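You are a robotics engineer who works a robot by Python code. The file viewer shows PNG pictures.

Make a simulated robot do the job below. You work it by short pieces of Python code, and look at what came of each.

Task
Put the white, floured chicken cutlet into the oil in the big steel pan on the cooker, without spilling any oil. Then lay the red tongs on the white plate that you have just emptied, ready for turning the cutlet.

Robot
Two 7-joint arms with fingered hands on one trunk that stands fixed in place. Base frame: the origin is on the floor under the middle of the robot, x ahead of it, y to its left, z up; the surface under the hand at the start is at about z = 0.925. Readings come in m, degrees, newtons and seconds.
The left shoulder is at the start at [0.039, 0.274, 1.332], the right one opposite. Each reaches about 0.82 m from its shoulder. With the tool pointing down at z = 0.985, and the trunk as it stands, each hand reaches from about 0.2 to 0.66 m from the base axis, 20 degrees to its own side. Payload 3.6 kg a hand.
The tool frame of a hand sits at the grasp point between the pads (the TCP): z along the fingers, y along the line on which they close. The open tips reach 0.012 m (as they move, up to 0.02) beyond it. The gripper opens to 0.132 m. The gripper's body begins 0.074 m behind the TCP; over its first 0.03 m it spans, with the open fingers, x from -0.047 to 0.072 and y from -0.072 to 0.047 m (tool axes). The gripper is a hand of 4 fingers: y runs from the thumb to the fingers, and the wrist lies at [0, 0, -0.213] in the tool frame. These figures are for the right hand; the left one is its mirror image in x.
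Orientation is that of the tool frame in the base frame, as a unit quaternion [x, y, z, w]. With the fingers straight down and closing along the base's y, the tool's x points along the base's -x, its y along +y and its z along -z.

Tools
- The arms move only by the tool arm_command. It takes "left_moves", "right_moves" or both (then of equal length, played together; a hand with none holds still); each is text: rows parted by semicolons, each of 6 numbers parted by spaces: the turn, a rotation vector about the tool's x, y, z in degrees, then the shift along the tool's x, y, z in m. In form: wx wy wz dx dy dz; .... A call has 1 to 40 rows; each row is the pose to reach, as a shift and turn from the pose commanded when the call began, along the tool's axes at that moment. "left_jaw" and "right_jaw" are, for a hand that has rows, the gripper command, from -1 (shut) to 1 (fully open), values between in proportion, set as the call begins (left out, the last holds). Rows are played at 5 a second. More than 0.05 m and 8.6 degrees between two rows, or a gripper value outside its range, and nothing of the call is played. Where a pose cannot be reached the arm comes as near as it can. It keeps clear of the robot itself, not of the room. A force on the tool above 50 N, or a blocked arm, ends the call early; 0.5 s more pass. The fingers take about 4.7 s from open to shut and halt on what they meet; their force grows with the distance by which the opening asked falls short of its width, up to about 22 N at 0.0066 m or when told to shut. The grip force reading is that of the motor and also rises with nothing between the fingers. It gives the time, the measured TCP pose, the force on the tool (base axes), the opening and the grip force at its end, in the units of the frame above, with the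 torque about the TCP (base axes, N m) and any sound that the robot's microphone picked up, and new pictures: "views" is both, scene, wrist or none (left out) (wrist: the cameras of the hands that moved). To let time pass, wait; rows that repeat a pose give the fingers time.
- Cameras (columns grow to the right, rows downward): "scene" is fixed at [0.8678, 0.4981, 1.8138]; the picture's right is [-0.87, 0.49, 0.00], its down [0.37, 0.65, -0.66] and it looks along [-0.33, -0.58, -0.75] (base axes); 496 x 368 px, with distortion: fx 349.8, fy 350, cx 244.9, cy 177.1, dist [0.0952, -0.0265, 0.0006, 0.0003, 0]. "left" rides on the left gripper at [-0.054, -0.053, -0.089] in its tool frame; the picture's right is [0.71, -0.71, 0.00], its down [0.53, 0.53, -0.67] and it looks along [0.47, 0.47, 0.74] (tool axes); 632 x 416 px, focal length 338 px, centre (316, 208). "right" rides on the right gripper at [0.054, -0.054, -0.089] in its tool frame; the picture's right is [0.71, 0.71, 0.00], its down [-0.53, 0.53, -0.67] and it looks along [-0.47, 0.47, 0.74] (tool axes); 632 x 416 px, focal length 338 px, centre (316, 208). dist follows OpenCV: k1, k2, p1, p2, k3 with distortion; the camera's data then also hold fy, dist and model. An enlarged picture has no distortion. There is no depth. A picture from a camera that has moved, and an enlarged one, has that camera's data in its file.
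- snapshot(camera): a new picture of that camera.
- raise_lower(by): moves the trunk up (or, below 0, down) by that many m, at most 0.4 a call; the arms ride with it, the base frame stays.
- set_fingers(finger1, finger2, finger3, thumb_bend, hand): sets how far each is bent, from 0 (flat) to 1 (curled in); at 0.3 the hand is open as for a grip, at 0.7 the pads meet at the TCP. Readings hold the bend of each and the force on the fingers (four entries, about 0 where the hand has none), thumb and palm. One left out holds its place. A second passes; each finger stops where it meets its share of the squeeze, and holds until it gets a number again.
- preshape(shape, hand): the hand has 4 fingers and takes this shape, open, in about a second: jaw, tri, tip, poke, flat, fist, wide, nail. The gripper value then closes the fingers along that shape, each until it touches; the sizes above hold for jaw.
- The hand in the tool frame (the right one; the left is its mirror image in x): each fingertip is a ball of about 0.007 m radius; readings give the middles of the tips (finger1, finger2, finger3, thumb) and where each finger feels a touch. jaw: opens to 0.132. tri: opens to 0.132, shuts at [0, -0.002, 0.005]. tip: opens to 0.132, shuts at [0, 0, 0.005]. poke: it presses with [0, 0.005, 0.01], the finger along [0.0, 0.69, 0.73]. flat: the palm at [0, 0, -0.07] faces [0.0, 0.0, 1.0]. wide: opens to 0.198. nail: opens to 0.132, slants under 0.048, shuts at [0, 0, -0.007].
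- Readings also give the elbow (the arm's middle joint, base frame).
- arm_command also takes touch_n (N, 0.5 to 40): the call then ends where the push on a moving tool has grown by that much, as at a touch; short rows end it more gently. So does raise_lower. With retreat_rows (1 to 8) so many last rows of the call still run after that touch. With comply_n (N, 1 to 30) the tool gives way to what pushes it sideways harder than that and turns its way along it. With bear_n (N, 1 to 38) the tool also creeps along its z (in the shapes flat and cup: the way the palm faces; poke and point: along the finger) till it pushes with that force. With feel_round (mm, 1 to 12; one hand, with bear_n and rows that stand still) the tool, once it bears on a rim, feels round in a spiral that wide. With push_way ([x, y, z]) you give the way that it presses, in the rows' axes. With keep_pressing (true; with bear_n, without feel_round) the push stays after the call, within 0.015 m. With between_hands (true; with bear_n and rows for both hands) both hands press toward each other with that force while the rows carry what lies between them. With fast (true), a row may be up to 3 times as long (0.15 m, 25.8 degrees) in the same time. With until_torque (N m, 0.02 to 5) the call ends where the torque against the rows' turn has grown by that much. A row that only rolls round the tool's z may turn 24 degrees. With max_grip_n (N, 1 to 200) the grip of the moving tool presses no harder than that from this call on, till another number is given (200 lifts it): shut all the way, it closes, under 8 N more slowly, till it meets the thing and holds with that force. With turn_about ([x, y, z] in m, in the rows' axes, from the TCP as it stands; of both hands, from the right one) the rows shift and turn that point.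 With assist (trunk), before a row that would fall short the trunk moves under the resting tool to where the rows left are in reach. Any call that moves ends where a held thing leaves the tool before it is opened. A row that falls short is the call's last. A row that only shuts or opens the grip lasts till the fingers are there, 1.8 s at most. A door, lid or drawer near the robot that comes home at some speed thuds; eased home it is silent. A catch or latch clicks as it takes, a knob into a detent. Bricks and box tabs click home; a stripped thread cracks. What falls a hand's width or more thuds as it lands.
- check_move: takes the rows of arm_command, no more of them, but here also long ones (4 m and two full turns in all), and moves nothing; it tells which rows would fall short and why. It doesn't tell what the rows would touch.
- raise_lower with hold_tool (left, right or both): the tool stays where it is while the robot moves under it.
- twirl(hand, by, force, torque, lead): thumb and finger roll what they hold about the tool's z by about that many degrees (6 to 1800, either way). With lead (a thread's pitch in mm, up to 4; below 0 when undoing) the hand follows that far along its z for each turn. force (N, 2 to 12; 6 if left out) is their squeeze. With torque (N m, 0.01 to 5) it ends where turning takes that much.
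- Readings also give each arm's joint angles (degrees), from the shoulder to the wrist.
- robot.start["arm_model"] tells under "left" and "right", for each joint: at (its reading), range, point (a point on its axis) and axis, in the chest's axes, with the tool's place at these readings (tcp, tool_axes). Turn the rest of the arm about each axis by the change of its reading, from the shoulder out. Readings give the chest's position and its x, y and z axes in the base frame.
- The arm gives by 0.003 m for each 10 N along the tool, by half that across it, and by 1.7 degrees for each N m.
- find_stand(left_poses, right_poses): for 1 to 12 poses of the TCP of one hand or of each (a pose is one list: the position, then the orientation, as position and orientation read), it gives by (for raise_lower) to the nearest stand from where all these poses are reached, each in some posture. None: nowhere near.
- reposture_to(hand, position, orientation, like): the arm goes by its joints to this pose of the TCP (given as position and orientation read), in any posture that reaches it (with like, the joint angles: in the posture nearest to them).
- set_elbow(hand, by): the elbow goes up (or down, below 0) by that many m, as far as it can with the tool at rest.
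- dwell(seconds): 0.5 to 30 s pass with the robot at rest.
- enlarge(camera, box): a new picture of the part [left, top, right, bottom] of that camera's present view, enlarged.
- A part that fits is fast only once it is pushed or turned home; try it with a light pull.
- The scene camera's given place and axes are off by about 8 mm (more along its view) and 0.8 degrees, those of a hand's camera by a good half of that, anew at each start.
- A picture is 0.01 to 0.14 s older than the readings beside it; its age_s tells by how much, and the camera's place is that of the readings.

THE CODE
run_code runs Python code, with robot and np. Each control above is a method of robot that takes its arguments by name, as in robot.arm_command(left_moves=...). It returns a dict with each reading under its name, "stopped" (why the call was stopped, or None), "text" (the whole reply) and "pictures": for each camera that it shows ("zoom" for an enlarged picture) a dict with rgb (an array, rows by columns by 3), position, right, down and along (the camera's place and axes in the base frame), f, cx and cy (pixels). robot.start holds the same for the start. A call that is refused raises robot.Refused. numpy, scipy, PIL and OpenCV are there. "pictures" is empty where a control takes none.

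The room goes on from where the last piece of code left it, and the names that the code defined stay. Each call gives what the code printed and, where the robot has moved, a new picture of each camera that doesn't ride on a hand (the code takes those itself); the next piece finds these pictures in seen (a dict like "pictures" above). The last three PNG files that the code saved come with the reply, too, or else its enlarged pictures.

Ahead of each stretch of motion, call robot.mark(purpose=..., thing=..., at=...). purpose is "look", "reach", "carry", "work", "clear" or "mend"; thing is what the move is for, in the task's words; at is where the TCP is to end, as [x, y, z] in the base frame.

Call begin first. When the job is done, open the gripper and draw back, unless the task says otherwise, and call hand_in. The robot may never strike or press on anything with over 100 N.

Request:
begin()

```text
The code runs in /workdir/runs/start0.
t: 0.0
left_position: [0.3518, -0.0501, 1.2484]
left_orientation: [0.0, 1.0, 0.0, 0.001]
left_ft_force: [0.1, -0.4, -0.2]
left_torque: [0.0, 0.0, -0.01]
left_grip_width: 0.1321
left_grip_force: 0.0
left_shape: jaw
left_bend: [0.3, 0.3, 0.3, 0.3]
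left_finger forces: [0.0, 0.0, 0.1, 0.1, 0.0, 0.0]
left_fingertips: [[-0.073, -0.0001, 0.0046], [0.0001, 0.0731, 0.0047], [0.0734, 0.0002, 0.0054], [-0.0001, -0.0735, 0.0049]]
left_joint angles: [114.3, 23.2, -76.6, 89.4, -65.1, 87.7, -0.3]
left_elbow: [0.3236, 0.2403, 1.4617]
right_position: [0.3483, -0.4683, 1.2679]
right_orientation: [0.0, 1.0, 0.0, 0.001]
right_ft_force: [0.4, -0.9, -1.0]
right_torque: [0.03, 0.0, 0.0]
right_grip_width: 0.1318
right_grip_force: 0.1
right_shape: jaw
right_bend: [0.3, 0.3, 0.3, 0.3]
right_finger forces: [0.0, 0.0, 0.0, 0.1, 0.0, 0.1]
right_fingertips: [[0.0722, 0.0004, 0.0054], [0.0012, 0.0716, 0.0047], [-0.0726, 0.0002, 0.0038], [-0.0003, -0.0727, 0.0053]]
right_joint angles: [-7.1, 131.0, 8.9, 103.6, -50.0, 80.8, 104.1]
right_elbow: [0.0624, -0.5145, 1.5101]
trunk travel left (down, up): [-0.581, 0.095]
chest position: [0.0024, -0.0006, 1.3032]
chest axes: [[1.0, 0.0002, -0.0029], [-0.0002, 1.0, 0.0001], [0.0029, -0.0001, 1.0]]
at 0 s; pictures: scene
```

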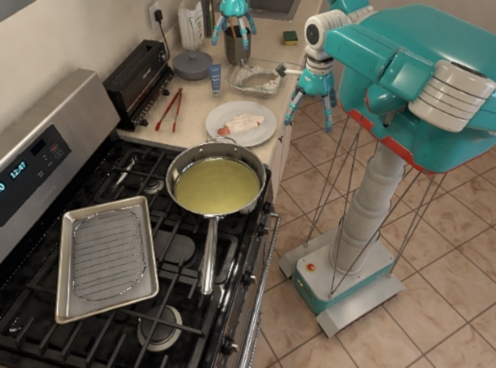

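```python
from PIL import Image
import json
print(robot.start.keys())
print(robot.start['arm_model'])
def save(p,name,scale=1):
    im=Image.fromarray(np.asarray(p['rgb']).astype(np.uint8))
    if scale!=1: im=im.resize((int(im.width*scale),int(im.height*scale)),Image.LANCZOS)
    im.save(name)
z=robot.enlarge(camera='scene',box=[140,60,300,180]); Z0=z['pictures']['zoom']
print({k:v for k,v in Z0.items() if k!='rgb'}, Z0['rgb'].shape)
save(Z0,'z0.png',1.5)
L0=robot.snapshot(camera='left')['pictures']['left']; R0=robot.snapshot(camera='right')['pictures']['right']
save(L0,'l0.png',1.5); save(R0,'r0.png',1.5)
print({k:v for k,v in L0.items() if k!='rgb'});print({k:v for k,v in R0.items() if k!='rgb'})
S0=robot.start['pictures']['scene'];print({k:v for k,v in S0.items() if k!='rgb'})
```

```text
dict_keys(['stopped', 'text', 't', 'left_position', 'left_orientation', 'left_ft_force', 'left_torque', 'left_grip_width', 'left_grip_force', 'left_shape', 'left_bend', 'left_finger forces', 'left_fingertips', 'left_joint angles', 'left_elbow', 'right_position', 'right_orientation', 'right_ft_force', 'right_torque', 'right_grip_width', 'right_grip_force', 'right_shape', 'right_bend', 'right_finger forces', 'right_fingertips', 'right_joint angles', 'right_elbow', 'trunk travel left (down, up)', 'chest position', 'chest axes', 'pictures', 'arm_model'])
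{'left': {'at': [114.33, 23.23, -76.64, 89.38, -65.11, 87.66, -0.35], 'range': [[-66.0, 170.0], [-23.0, 147.0], [-147.0, 147.0], [2.0, 144.0], [-164.0, 164.0], [-115.0, 115.0], [-172.0, 172.0]], 'point': [[0.0191, 0.2147, 0.0015], [0.0374, 0.2743, 0.0286], [0.1222, 0.2724, 0.0682], [0.3199, 0.2388, 0.1594], [0.3471, 0.1464, 0.168], [0.3487, -0.0493, 0.1602], [0.3488, -0.0493, 0.1052]], 'axis': [[0.0002, -0.9554, -0.2955], [-0.4127, -0.2692, 0.8702], [-0.9058, 0.0205, -0.4232], [0.4237, 0.0395, -0.905], [-0.008, 0.9992, 0.0398], [1.0, 0.0079, 0.0034], [-0.0034, 0.001, 1.0]], 'slides': [False, False, False, False, False, False, False], 'tcp': [0.3494, -0.0495, -0.0527], 'tool_axes': [[-1.0, -0.0018, -0.0034], [-0.0017, 1.0, -0.001], [0.0034, -0.001, -1.0]]}, 'right': {'at': [-7.11, 131.04, 8.87, 103.6, -50.03, 80.85, 104.12], 'range': [[-66.0, 170.0], [-23.0, 147.0], [-147.0, 147.0], [2.0, 144.0], [-164.0, 164.0], [-115.0, 115.0], [-172.0, 172.0]], 'point': [[0.0191, -0.2145, 0.0015], [0.0166, -0.2825, 0.0017], [0.0212, -0.3532, 0.0629], [0.0612, -0.5162, 0.2056], [0.1577, -0.515, 0.2099], [0.3454, -0.4679, 0.1796], [0.3457, -0.4679, 0.1246]], 'axis': [[-0.0002, -0.9553, 0.2956], [-0.9924, 0.0366, 0.1175], [0.0496, -0.7551, 0.6537], [-0.0416, 0.6524, 0.7567], [0.9583, 0.2405, -0.1546], [-0.2435, 0.9699, -0.0008], [0.0046, 0.0004, -1.0]], 'slides': [False, False, False, False, False, False, False], 'tcp': [0.3464, -0.4678, -0.0333], 'tool_axes': [[-1.0, 0.0005, -0.0046], [0.0005, 1.0, 0.0004], [0.0046, 0.0004, -1.0]]}}
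{'position': array([0.8678, 0.4981, 1.8138]), 'right': array([-0.8709,  0.4914,  0.    ]), 'down': array([ 0.368 ,  0.6523, -0.6626]), 'along': array([-0.3256, -0.5771, -0.7489]), 'f': 1086.4, 'cx': 324.0, 'cy': 359.7, 'age_s': 0.029} (369, 496, 3)
{'position': array([ 0.4067, -0.1024,  1.3375]), 'right': array([-0.7057, -0.7085,  0.0014]), 'down': array([-0.5261,  0.5254,  0.6687]), 'along': array([-0.4746,  0.4712, -0.7435]), 'f': 338.5, 'cx': 316.0, 'cy': 208.0, 'age_s': 0.034}
{'position': array([ 0.2963, -0.5209,  1.3587]), 'right': array([-0.7069,  0.7073, -0.0008]), 'down': array([0.5249, 0.5252, 0.6698]), 'along': array([ 0.4742,  0.4731, -0.7426]), 'f': 338.5, 'cx': 316.0, 'cy': 208.0, 'age_s': 0.021}
{'position': array([0.8678, 0.4981, 1.8138]), 'right': array([-0.8709,  0.4914,  0.    ]), 'down': array([ 0.368 ,  0.6523, -0.6626]), 'along': array([-0.3256, -0.5771, -0.7489]), 'f': 349.8, 'cx': 244.9, 'cy': 177.1, 'fy': 350.0, 'dist': array([ 0.0952, -0.0265,  0.0006,  0.0003,  0.    ]), 'model': 'radial', 'age_s': 0.029}
at 0 s; pictures: z0.png, l0.png, r0.png
```

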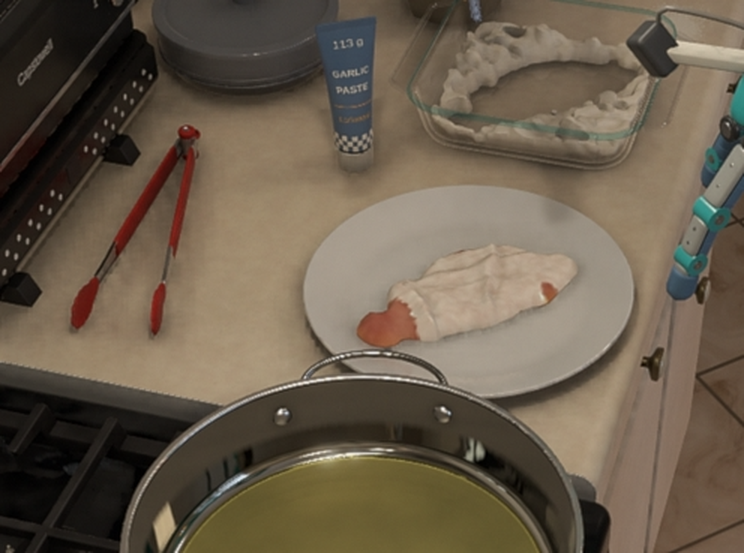

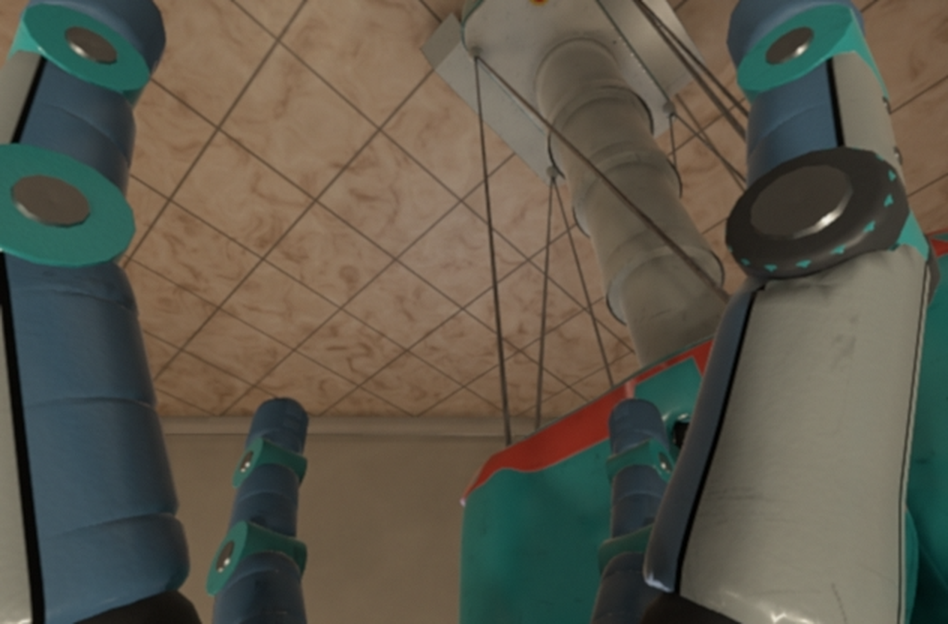

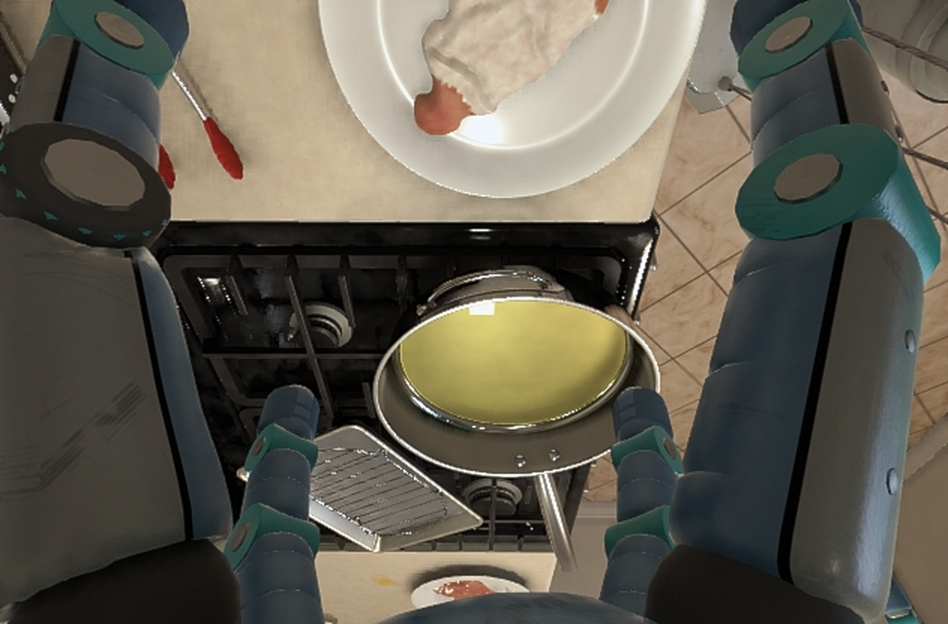

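```python
import cv2
from scipy.spatial.transform import Rotation as Rot
def ray(p,u,v):
    x=(u-p['cx'])/p['f']; y=(v-p['cy'])/p.get('fy',p['f'])
    if 'dist' in p:
        K=np.array([[p['f'],0,p['cx']],[0,p['fy'],p['cy']],[0,0,1]])
        x,y=cv2.undistortPoints(np.array([[[u,v]]],float),K,np.array(p['dist'],float))[0,0]
    d=x*np.array(p['right'])+y*np.array(p['down'])+np.array(p['along'])
    return np.array(p['position'],float),d/np.linalg.norm(d)
def onz(p,u,v,z):
    o,d=ray(p,u,v); return o+d*(z-o[2])/d[2]
def proj(p,P):
    P=np.atleast_2d(np.array(P,float))-np.array(p['position'])
    X=np.c_[P@np.array(p['right']),P@np.array(p['down']),P@np.array(p['along'])]
    if 'dist' in p:
        K=np.array([[p['f'],0,p['cx']],[0,p['fy'],p['cy']],[0,0,1]])
        return cv2.projectPoints(X,np.zeros(3),np.zeros(3),K,np.array(p['dist'],float))[0][:,0]
    return np.c_[p['cx']+p['f']*X[:,0]/X[:,2],p['cy']+p['f']*X[:,1]/X[:,2]]
def tri(*obs):
    A=np.zeros((3,3));b=np.zeros(3);rs=[]
    for p,u,v in obs:
        o,d=ray(p,u,v);M=np.eye(3)-np.outer(d,d);A+=M;b+=M@o;rs.append((o,M))
    X=np.linalg.solve(A,b)
    return X,[float(np.linalg.norm(M@(X-o))) for o,M in rs]
def zoom(cam,box,name,scale=2):
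    p=robot.enlarge(camera=cam,box=box)['pictures']['zoom']; save(p,name,scale); return p
np.set_printoptions(precision=4,suppress=True)
Zp=zoom('scene',[200,92,284,154],'zp.png')
Zt=zoom('scene',[130,78,214,140],'zt.png')
Zn=zoom('scene',[145,125,290,232],'zn.png')
print(Zp['rgb'].shape,Zt['rgb'].shape,Zn['rgb'].shape)
```

```text
(369, 496, 3) (369, 496, 3) (369, 496, 3)
at 0 s; pictures: zp.png, zt.png, zn.png
```

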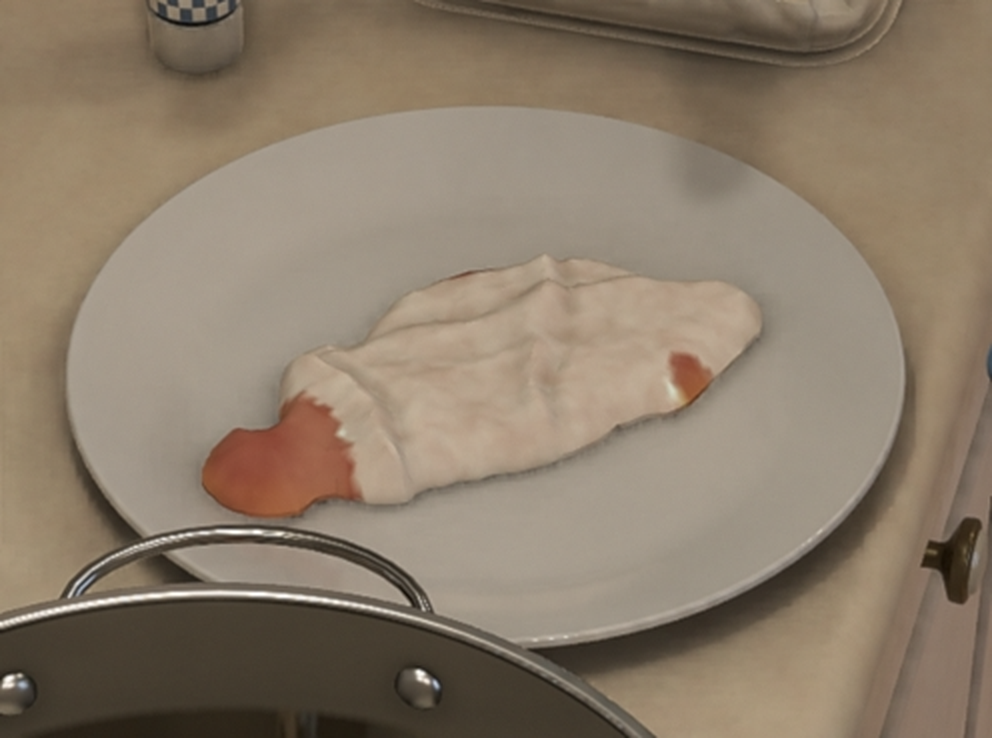

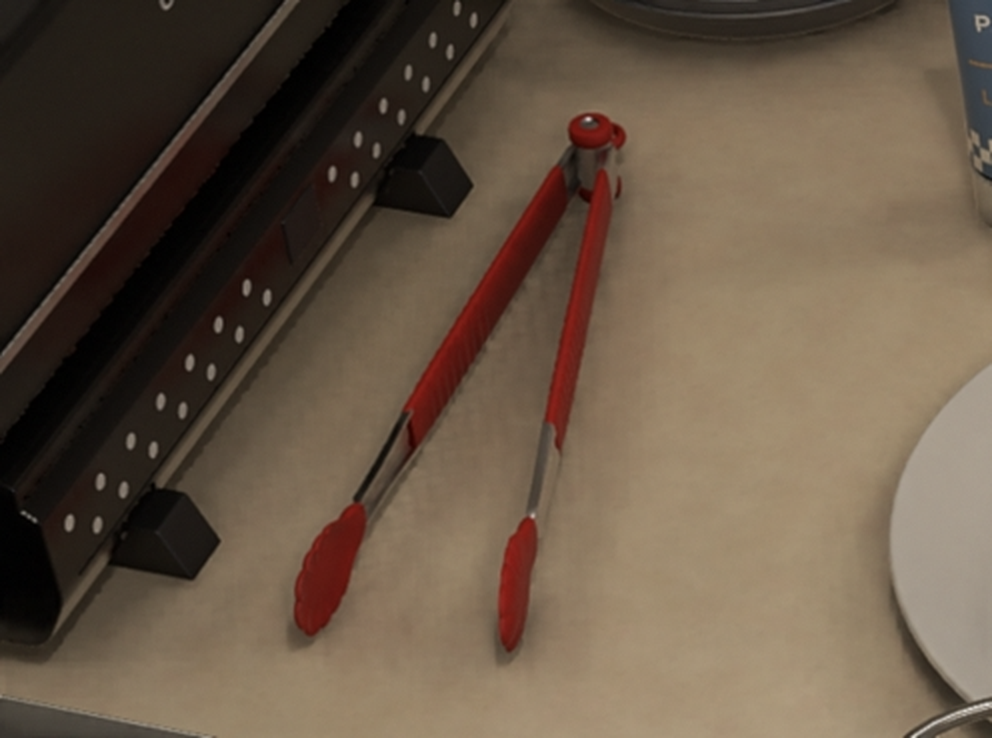

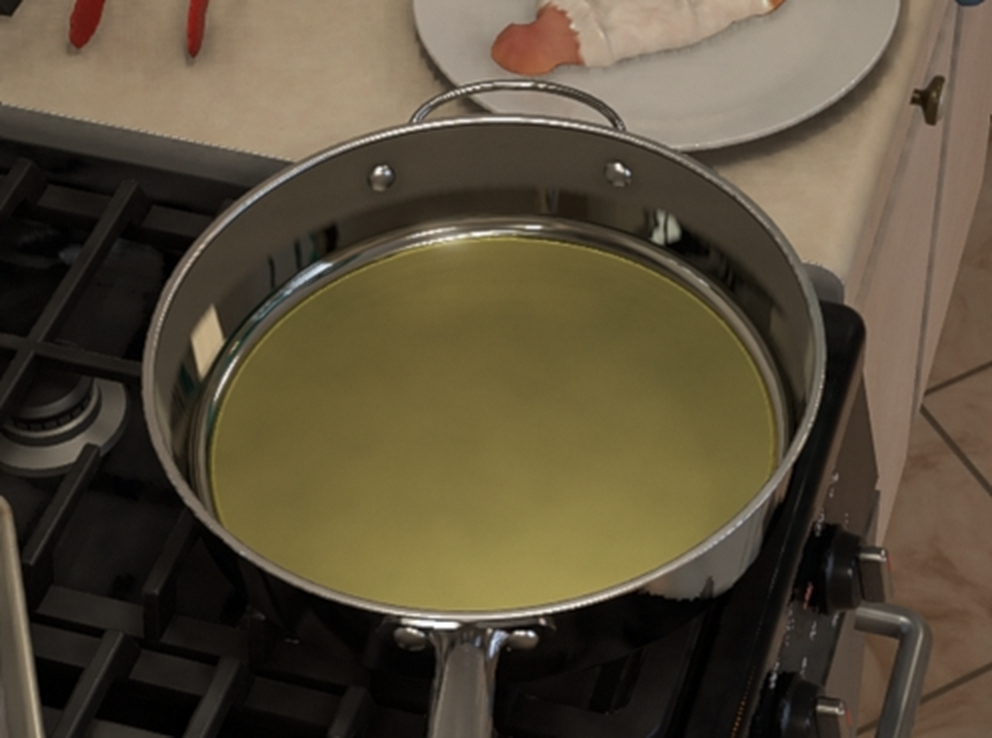

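```python
Rp=zoom('right',[200,0,480,185],'rp.png',1.5)
Rn=zoom('right',[230,165,460,325],'rn.png',1.5)
Rt=zoom('right',[70,20,240,135],'rt.png',1.5)
print(Rp['rgb'].shape)
```

```text
(416, 632, 3)
at 0 s; pictures: rp.png, rn.png, rt.png
```

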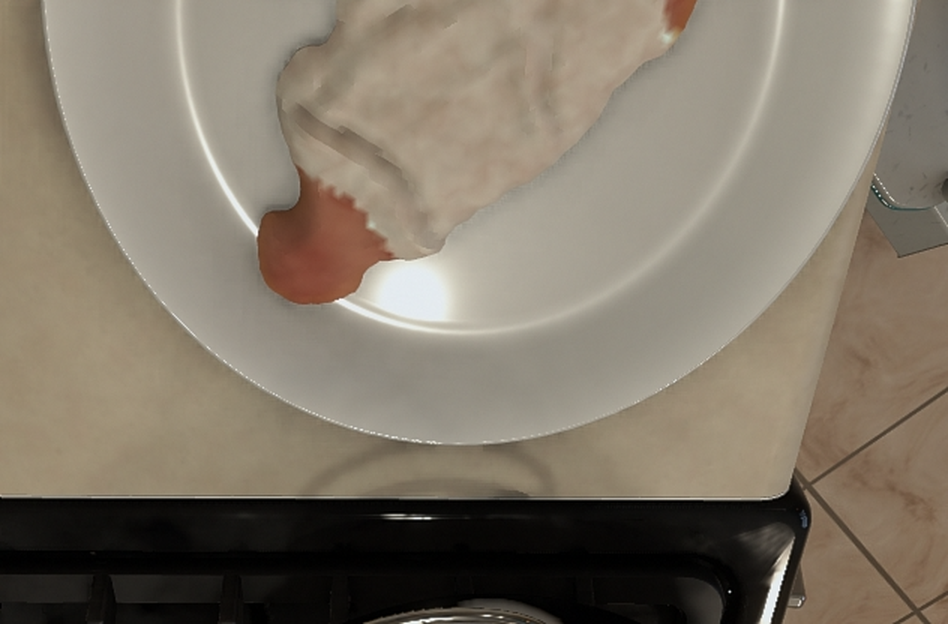

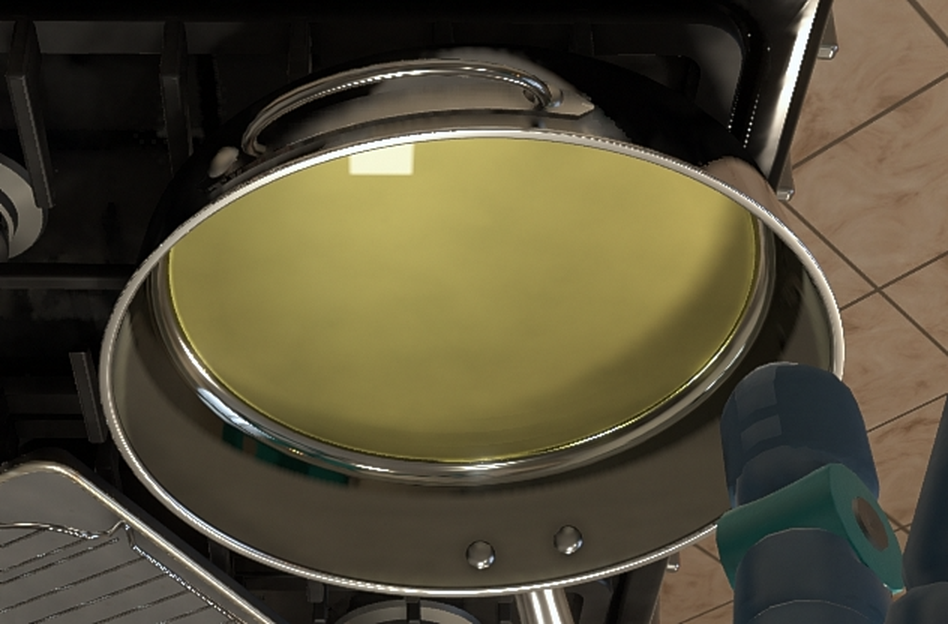

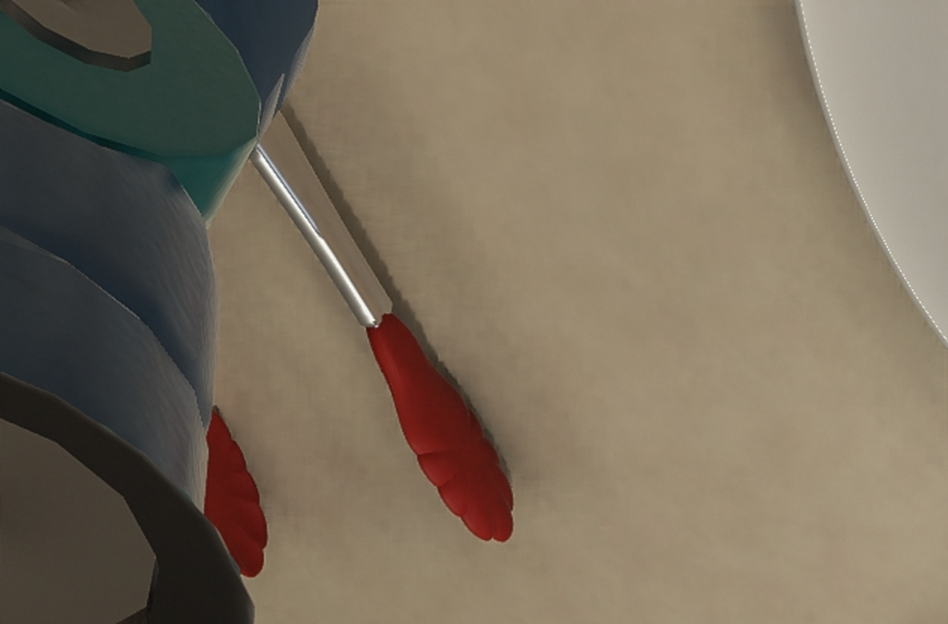

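```python
from scipy.optimize import least_squares
def fitcirc(obs,x0,fixz=None):
    def res(q):
        z=q[2] if fixz is None else fixz
        r=[]
        for p,s,pts in obs:
            for u,v in pts:
                P=onz(p,u/s,v/s,z); r.append(np.hypot(P[0]-q[0],P[1]-q[1])-q[3])
        return np.array(r)
    o=least_squares(res,x0); return o.x,np.sqrt(np.mean(o.fun**2))
rimS=(Zn,2,[(148,375),(170,290),(230,212),(320,155),(415,127),(500,119),(620,134),(720,180),(790,255),(820,350),(800,445),(740,522),(640,583),(540,611),(450,617),(350,603),(260,560),(190,495),(158,440)])
rimR=(Rn,1.5,[(106,370),(125,300),(175,235),(260,181),(350,149),(480,133),(600,141),(700,178),(780,232),(830,305),(838,350),(715,528),(620,570),(520,588),(420,590),(300,568),(200,520),(130,445)])
print('rim',fitcirc([rimS,rimR],[0.5,-0.1,1.0,0.15]))
oilS=(Zn,2,[(212,450),(225,390),(270,325),(350,268),(430,245),(500,238),(600,250),(690,295),(750,360),(775,430),(215,490)])
oilR=(Rn,1.5,[(170,260),(178,310),(220,375),(300,430),(380,453),(460,461),(560,447),(650,405),(720,340),(755,260),(753,220)])
print('oil',fitcirc([oilS,oilR],[0.5,-0.1,0.95,0.14]))
plS=(Zp,2,[(67,380),(90,285),(160,207),(260,148),(380,114),(490,105),(620,118),(740,165),(840,240),(895,320),(905,385),(880,480),(800,560),(700,610),(560,645),(130,535),(85,460)])
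plR=(Rp,1.5,[(44,0),(52,100),(90,210),(160,310),(260,392),(360,433),(460,444),(560,431),(660,392),(760,318),(840,220),(890,110),(914,0)])
print('plate',fitcirc([plS,plR],[0.4,-0.35,0.95,0.13]))
print('rivets')
print(tri((Zn,409/2,636/2),(Rn,481/1.5,555/1.5)))
print(tri((Zn,523/2,638/2),(Rn,568/1.5,540/1.5)))
print('tong tips')
print(tri((Zt,510/2,648/2),(Rt,497/1.5,540/1.5)))
print(tri((Zt,309/2,632/2),(Rt,252/1.5,576/1.5)))
print(tri((Zt,532/2,516/2),(Rt,372/1.5,324/1.5)))
print('cutlet')
print(tri((Zp,300/2,394/2),(Rp,301/1.5,170/1.5)))
print(tri((Zp,361/2,498/2),(Rp,392/1.5,257/1.5)))
print(tri((Zp,676/2,400/2),(Rp,672/1.5,33/1.5)))
print('counter corner', onz(Rp,785/1.5,497/1.5,0.925),onz(Rp,0,497/1.5,0.925),onz(Zn,0,104/2,0.925),onz(Zn,290/2,160/2,0.925))
```

```text
rim (array([ 0.5865, -0.1718,  1.0082,  0.1511]), np.float64(0.0032140768205963788))
oil (array([ 0.5872, -0.1711,  0.9415,  0.1335]), np.float64(0.0038337023882799395))
plate (array([ 0.355 , -0.4319,  0.9348,  0.1385]), np.float64(0.004452159792880173))
rivets
(array([ 0.6806, -0.0559,  0.9904]), [0.0040774716030160234, 0.004077471603016077])
(array([ 0.6403, -0.0335,  0.9891]), [0.0029858239423529325, 0.0029858239423528336])
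tong tips
(array([ 0.6082, -0.5162,  0.9263]), [0.00129370590822323, 0.0012937059082230695])
(array([ 0.6617, -0.5558,  0.9265]), [0.0020057037427611223, 0.0020057037427611245])
(array([ 0.5774, -0.5655,  0.9306]), [0.001493759531346758, 0.0014937595313467343])
cutlet
(array([ 0.4153, -0.4524,  0.9295]), [0.002612559027568307, 0.002612559027568577])
(array([ 0.417 , -0.4056,  0.9211]), [0.00318843767931637, 0.0031884376793163208])
(array([ 0.3005, -0.3946,  0.9237]), [0.007232888197429798, 0.007232888197429914])
counter corner [ 0.3654 -0.2083  0.925 ] [ 0.6099 -0.4527  0.925 ] [ 0.7137 -0.5309  0.925 ] [ 0.5936 -0.4127  0.925 ]
at 0 s; pictures: none, as the robot has not moved
```

```python
Zl=zoom('scene',[265,60,365,140],'zl.png')
Zr=zoom('scene',[190,0,280,66],'zr.png')
Za=zoom('scene',[90,0,330,178],'za.png')
```

```text
at 0 s; pictures: zl.png, zr.png, za.png
```

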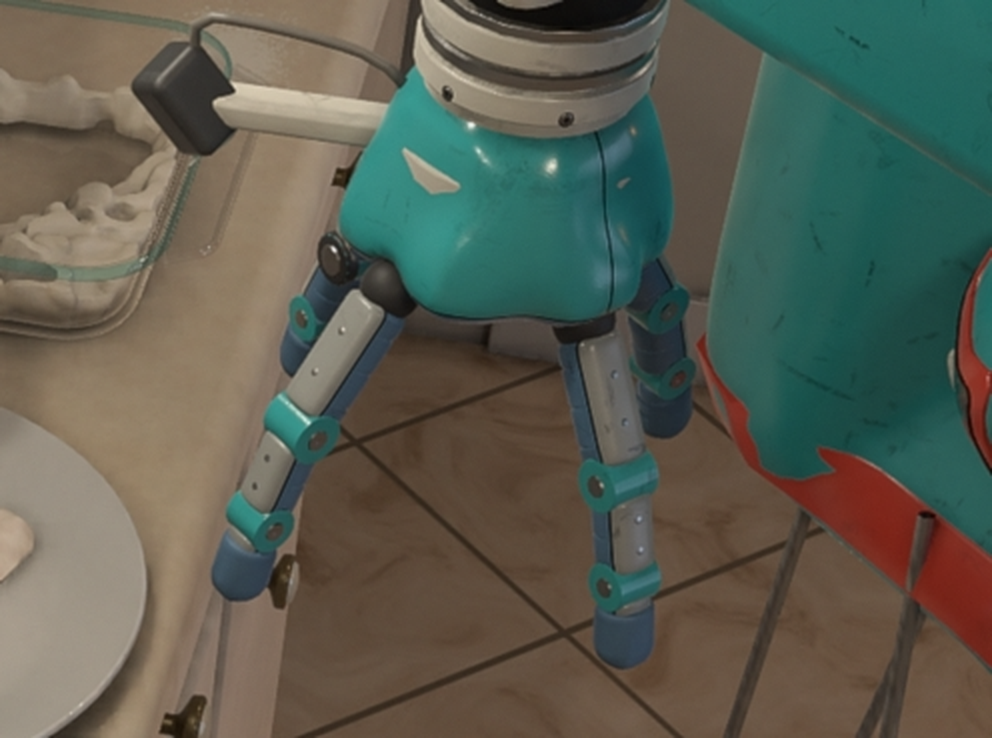

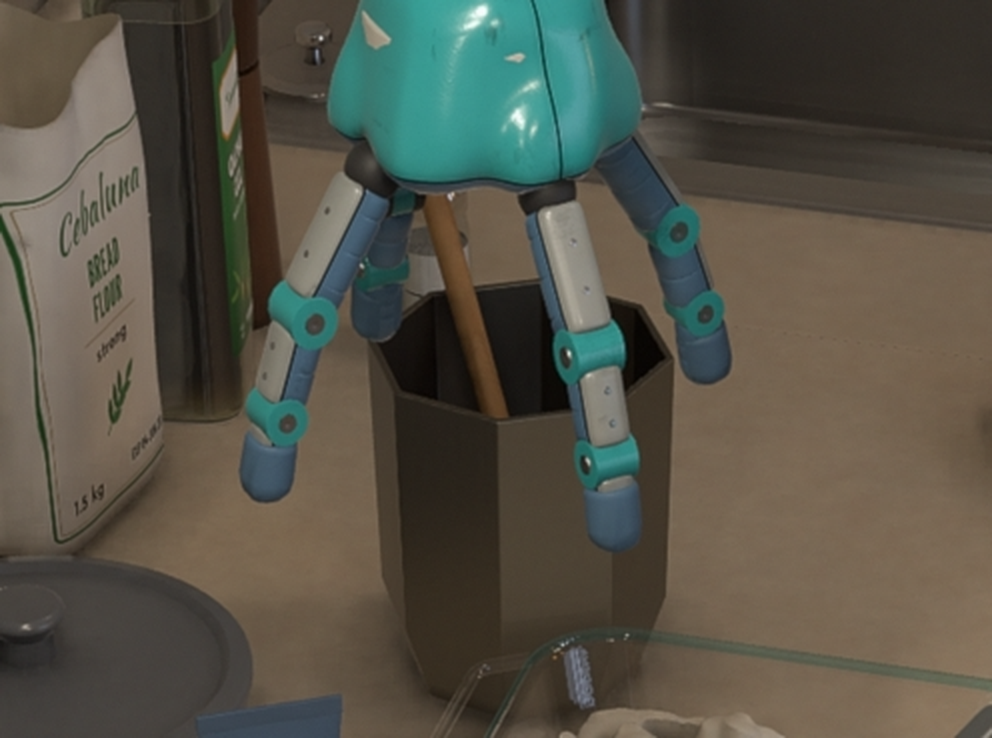

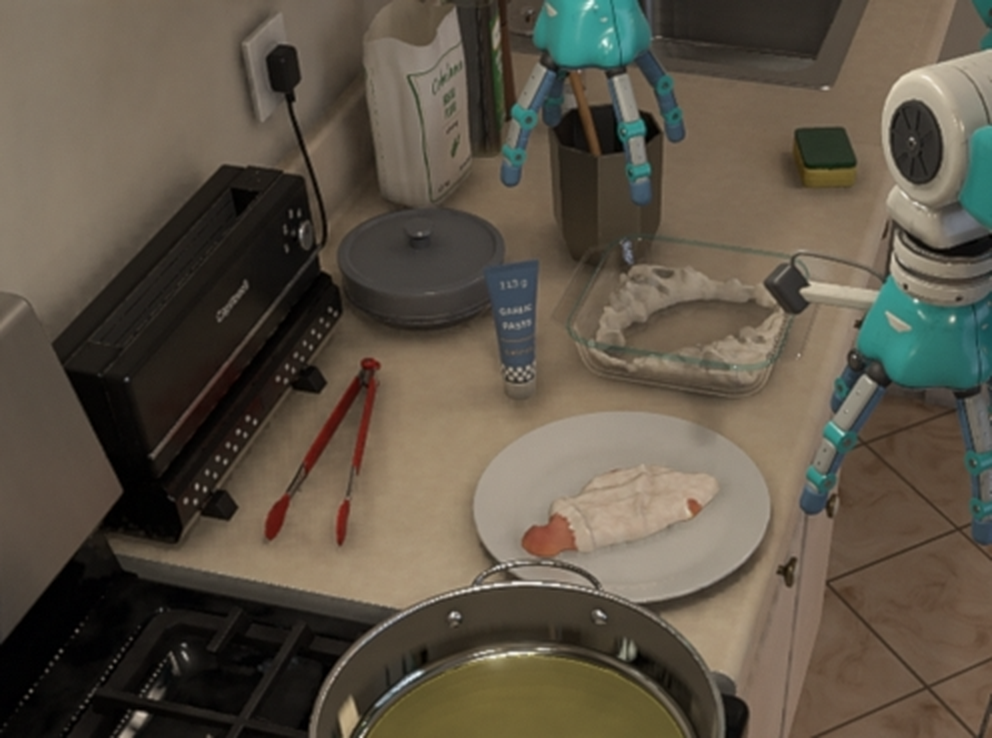

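```python
st=robot.start
def tips(r,h):
    R=Rot.from_quat(r[h+'_orientation']); return np.array(r[h+'_position'])+R.apply(np.array(r[h+'_fingertips']))
TL=tips(st,'left');TR=tips(st,'right')
print(proj(Zl,TL)*2); print(proj(Zr,TR)*2)
obsL=np.array([(240,577),(623,643),(664,414),(303,355)])/2
obsR=np.array([(706,363),(614,529),(266,481),(376,320)])/2
print(proj(R0,TR)*1.5)
def corr(p,d,Rt_=None):
    # d: 3 rot (rad), 3 shift; in base axes for scene, tool axes for hand camera
    q=dict(p); w=np.array(d[:3]); t=np.array(d[3:6])
    if Rt_ is not None: w=Rt_.apply(w); t=Rt_.apply(t)
    R=Rot.from_rotvec(w)
    for k in('right','down','along'): q[k]=R.apply(p[k])
    q['position']=np.array(p['position'])+t
    return q
RR0=Rot.from_quat(st['right_orientation'])
pairs=[((Zn,409/2,636/2),(Rn,481/1.5,555/1.5)),((Zn,523/2,638/2),(Rn,568/1.5,540/1.5)),
((Zt,510/2,648/2),(Rt,497/1.5,540/1.5)),((Zt,309/2,632/2),(Rt,252/1.5,576/1.5)),((Zt,532/2,516/2),(Rt,372/1.5,324/1.5)),
((Zp,300/2,394/2),(Rp,301/1.5,170/1.5)),((Zp,361/2,498/2),(Rp,392/1.5,257/1.5))]
def res(x,full=False):
    ds=x[:6];dr=x[6:12];r=[]
    r+=list(ds[:3]/np.radians(0.6))+list(ds[3:]/0.007)+list(dr[:3]/np.radians(0.35))+list(dr[3:]/0.004)
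    r+=list(((proj(corr(Zl,ds),TL)-obsL)/2.5).ravel())+list(((proj(corr(Zr,ds),TR)-obsR)/2.5).ravel())
    for i,(a,b) in enumerate([(rimS,rimR),(oilS,oilR),(plS,plR)]):
        q=x[12+4*i:16+4*i]
        for (p,s,pts),pc in ((a,corr(a[0],ds)),(b,corr(b[0],dr,RR0))):
            for u,v in pts:
                P=onz(pc,u/s,v/s,q[2]); r.append((np.hypot(P[0]-q[0],P[1]-q[1])-q[3])/0.001)
    for k,(a,b) in enumerate(pairs):
        o1,d1=ray(corr(a[0],ds),a[1],a[2]);o2,d2=ray(corr(b[0],dr,RR0),b[1],b[2])
        n=np.cross(d1,d2);n/=np.linalg.norm(n); r.append((o1-o2)@n/(0.003 if k<2 else 0.0015))
    return np.array(r)
x0=np.r_[np.zeros(12),0.5865,-0.1718,1.0082,0.1511,0.5872,-0.1711,0.9415,0.1335,0.355,-0.4319,0.9348,0.1385]
o=least_squares(res,x0,x_scale=0.01);X=o.x
print(np.degrees(X[:3]),X[3:6],np.degrees(X[6:9]),X[9:12]);print(X[12:].reshape(3,4),np.sqrt(np.mean(o.fun**2)))
print(np.sqrt(np.diag(np.linalg.inv(o.jac.T@o.jac)))[12:].reshape(3,4))
ds=X[:6];dr=X[6:12]
for a,b in pairs: print(tri((corr(a[0],ds),a[1],a[2]),(corr(b[0],dr,RR0),b[1],b[2])))
print(o.fun[:28])
```

```text
[[278.1949 553.7849]
 [660.2593 621.4404]
 [700.1519 396.6876]
 [342.0333 336.4269]]
[[740.9997 329.8088]
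 [653.8188 489.8263]
 [305.8983 440.9573]
 [412.2959 285.1885]]
[[776.3636  36.1335]
 [645.7207 404.2306]
 [307.185  410.3531]
 [174.4923  33.8907]]
[-0.213   0.2812 -0.3183] [-0.0018  0.0043  0.0041] [-0.0274 -0.5796  0.2933] [0.0031 0.0054 0.0032]
[[ 0.58   -0.1719  1.0149  0.1503]
 [ 0.5803 -0.173   0.9508  0.1311]
 [ 0.347  -0.4308  0.944   0.1387]] 1.1155042565834363
[[0.0016 0.0024 0.0027 0.0006]
 [0.0017 0.0024 0.003  0.0007]
 [0.002  0.0031 0.003  0.0006]]
(array([ 0.6745, -0.0572,  0.9961]), [0.0001029514766922493, 0.00010295147669217558])
(array([ 0.6346, -0.0347,  0.9946]), [0.0013569804121609848, 0.0013569804121611535])
(array([ 0.5983, -0.5114,  0.9391]), [0.002884581534025156, 0.002884581534024978])
(array([ 0.6511, -0.5504,  0.9393]), [0.0029622614763889165, 0.0029622614763890427])
(array([ 0.5675, -0.559 ,  0.9446]), [0.00017622964798299901, 0.00017622964798267858])
(array([ 0.4089, -0.4478,  0.9429]), [0.001513785793873165, 0.0015137857938732177])
(array([ 0.4109, -0.4022,  0.9335]), [0.0013928193112383552, 0.0013928193112384111])
[-0.355   0.4687 -0.5306 -0.2584  0.6098  0.5827 -0.0783 -1.656   0.838
  0.7774  1.3497  0.8121  0.5128 -0.0035 -0.3379  0.1054 -0.5485  1.2571
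  0.6582  1.1843 -0.7252  0.2469  0.2915 -1.1258  0.7468 -1.2098 -0.0315
 -0.0099]
at 0 s; pictures: none, as the robot has not moved
```

```python
pairs_all=pairs; pairs=[pairs_all[i] for i in (0,1,4,5,6)]
o=least_squares(res,X,x_scale=0.01);X=o.x
print(np.degrees(X[:3]),X[3:6],np.degrees(X[6:9]),X[9:12]);print(X[12:].reshape(3,4),np.sqrt(np.mean(o.fun**2)))
ds=X[:6];dr=X[6:12]
for a,b in pairs_all: print(tri((corr(a[0],ds),a[1],a[2]),(corr(b[0],dr,RR0),b[1],b[2])))
def ortho(p,xr,yr,z,name,ppm=3000,step=0.02):
    # picture: up = +x, left = +y
    W=int((yr[1]-yr[0])*ppm);H=int((xr[1]-xr[0])*ppm)
    yy,xx=np.meshgrid(yr[1]-np.arange(W)/ppm,xr[1]-np.arange(H)/ppm)
    uv=proj(p,np.c_[xx.ravel(),yy.ravel(),np.full(xx.size,z)]).reshape(H,W,2).astype(np.float32)-0.5
    im=cv2.remap(np.asarray(p['rgb']).astype(np.uint8),uv[...,0],uv[...,1],cv2.INTER_CUBIC)
    ov=im.copy()
    for x in np.arange(np.ceil(xr[0]/step)*step,xr[1],step):
        v=int((xr[1]-x)*ppm);cv2.line(ov,(0,v),(W,v),(0,255,255),1);cv2.putText(im,'%.2f'%x,(2,v-2),0,0.45,(255,255,0),1);cv2.putText(ov,'%.2f'%x,(2,v-2),0,0.45,(255,255,0),1)
    for y in np.arange(np.ceil(yr[0]/step)*step,yr[1],step):
        u=int((yr[1]-y)*ppm);cv2.line(ov,(u,0),(u,H),(0,255,255),1);cv2.putText(im,'%.2f'%y,(u+2,H-4),0,0.45,(255,255,0),1);cv2.putText(ov,'%.2f'%y,(u+2,H-4),0,0.45,(255,255,0),1)
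    im=cv2.addWeighted(im,0.75,ov,0.25,0)
    Image.fromarray(im).save(name);return im
ortho(corr(Zp,ds),(0.2,0.5),(-0.58,-0.28),0.938,'o1.png')
ortho(corr(Rp,dr,RR0),(0.2,0.5),(-0.58,-0.28),0.938,'o2.png')
ortho(corr(Z0,ds),(0.2,0.75),(-0.9,-0.3),0.937,'o3.png',1600,0.05);
```

```text
[-0.1794  0.4691 -0.3268] [0.0004 0.0041 0.003 ] [ 0.2285 -0.5888  0.2598] [0.0053 0.0051 0.0012]
[[ 0.5791 -0.1721  1.0136  0.1506]
 [ 0.5793 -0.1734  0.9492  0.1315]
 [ 0.3454 -0.432   0.9427  0.1392]] 0.9605053224937413
(array([ 0.6737, -0.0572,  0.9947]), [0.00022029288430684612, 0.0002202928843066371])
(array([ 0.6336, -0.0348,  0.9932]), [0.0011625974054417577, 0.0011625974054418518])
(array([ 0.5977, -0.5128,  0.9377]), [0.00384644570156281, 0.003846445701562749])
(array([ 0.6507, -0.5519,  0.938 ]), [0.004182601721807797, 0.004182601721807807])
(array([ 0.5669, -0.5608,  0.9431]), [0.0008419326063594612, 0.0008419326063593806])
(array([ 0.4075, -0.4492,  0.9413]), [0.001766832574370645, 0.001766832574370683])
(array([ 0.4094, -0.4034,  0.9319]), [0.001572496639710673, 0.001572496639710683])
at 0 s; pictures: o1.png, o2.png, o3.png
```

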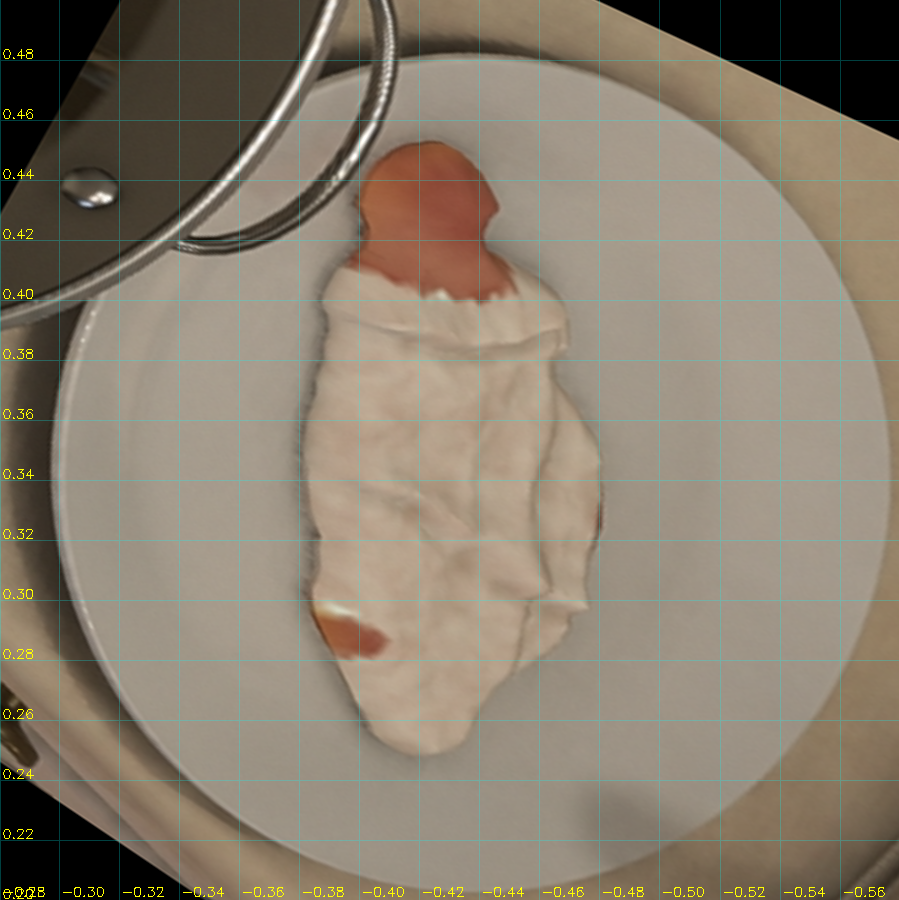

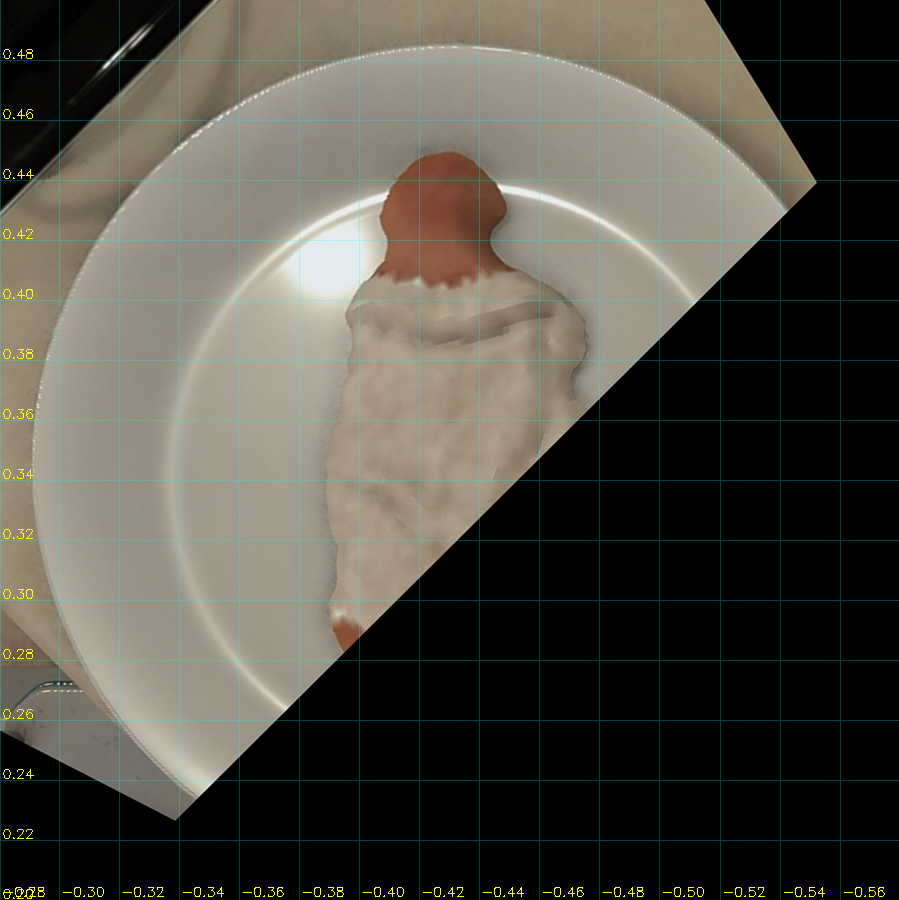

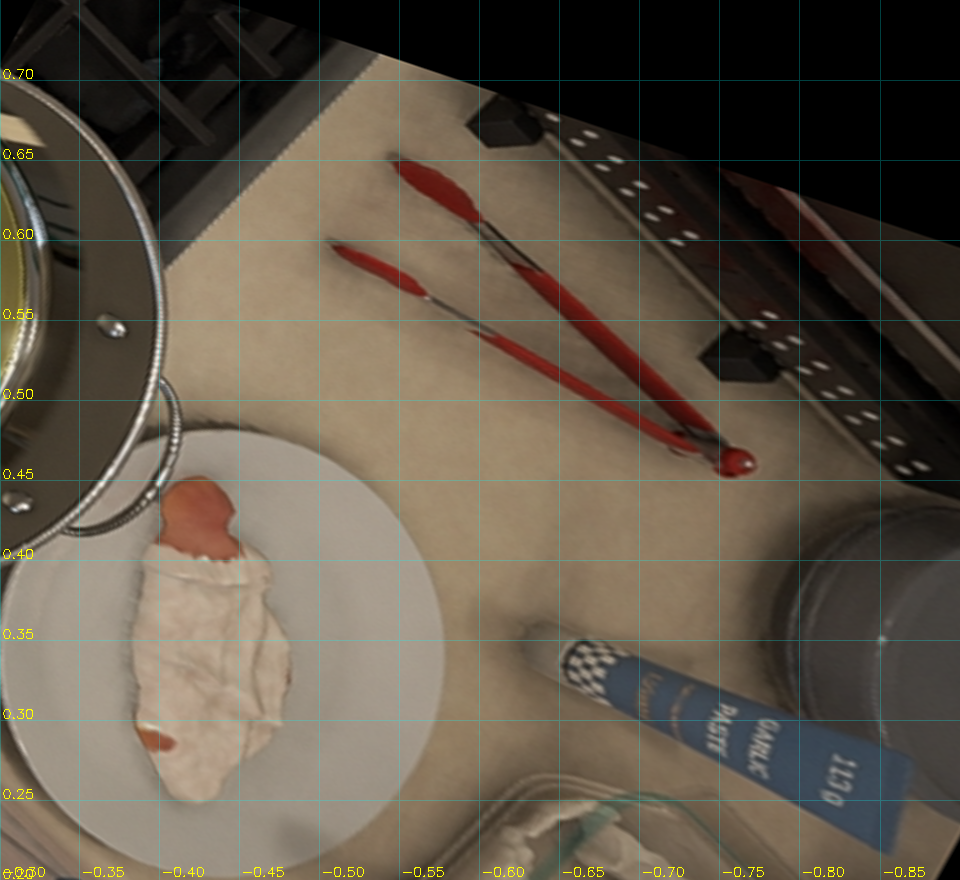

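```python
RD=Rot.from_quat([0,1,0,0])
def ori(yaw,tilt=0,tdir=0):
    # yaw about base z; tilt: fingers point outward toward azimuth tdir
    a=np.radians(tdir); ax=np.array([np.sin(a),-np.cos(a),0])
    return Rot.from_rotvec(ax*np.radians(tilt))*Rot.from_euler('z',yaw,degrees=True)*RD
print(ori(0,20,0).apply([0,0,1]))
Ztc=corr(Zt,ds)
for nm,u,v,zz in [('hinge top',590,122,0.957),('hinge top',590,122,0.952),('hinge bot',587,195,0.927),('tipA',510,648,0.938),('tipB',309,632,0.938),('A red end top',552,424,0.947),('B red end top',409,412,0.947),('B red end bot',414,450,0.929),('A start top',603,170,0.947),('B start top',558,167,0.947),('foot1',220,541,0.925),('foot1',193,579,0.925),('foot2',473,184,0.925),('foot2',451,218,0.925)]:
    print(nm,onz(Ztc,u/2,v/2,zz))
def fs(P,R):
    r=robot.find_stand(right_poses=[list(P)+list(R.as_quat())]); return r['text'] if isinstance(r,dict) else r
print(fs([0.343,-0.433,0.94],ori(45)))
print(fs([0.579,-0.172,0.96],ori(45)))
print(fs([0.579,-0.172,0.96],ori(90)))
for t in (0,5,10,15,20,25):
    print(t,fs([0.545,-0.642,0.945],ori(9,t,-36)))
```

```text
[ 0.342   0.     -0.9397]
hinge top [ 0.4695 -0.7378  0.957 ]
hinge top [ 0.4672 -0.745   0.952 ]
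hinge bot [ 0.4744 -0.739   0.927 ]
tipA [ 0.5959 -0.5081  0.938 ]
tipB [ 0.6488 -0.5467  0.938 ]
A red end top [ 0.5438 -0.5964  0.947 ]
B red end top [ 0.5829 -0.6258  0.947 ]
B red end bot [ 0.583  -0.6289  0.929 ]
A start top [ 0.4724 -0.7224  0.947 ]
B start top [ 0.4856 -0.7319  0.947 ]
foot1 [ 0.6551 -0.6202  0.925 ]
foot1 [ 0.6694 -0.606   0.925 ]
foot2 [ 0.5069 -0.7684  0.925 ]
foot2 [ 0.5216 -0.7527  0.925 ]
by: 0.0
by: -0.1
by: -0.1
0 by: None
5 by: None
10 by: None
15 by: None
20 by: -0.2
25 by: -0.2
at 0 s; pictures: scene
```

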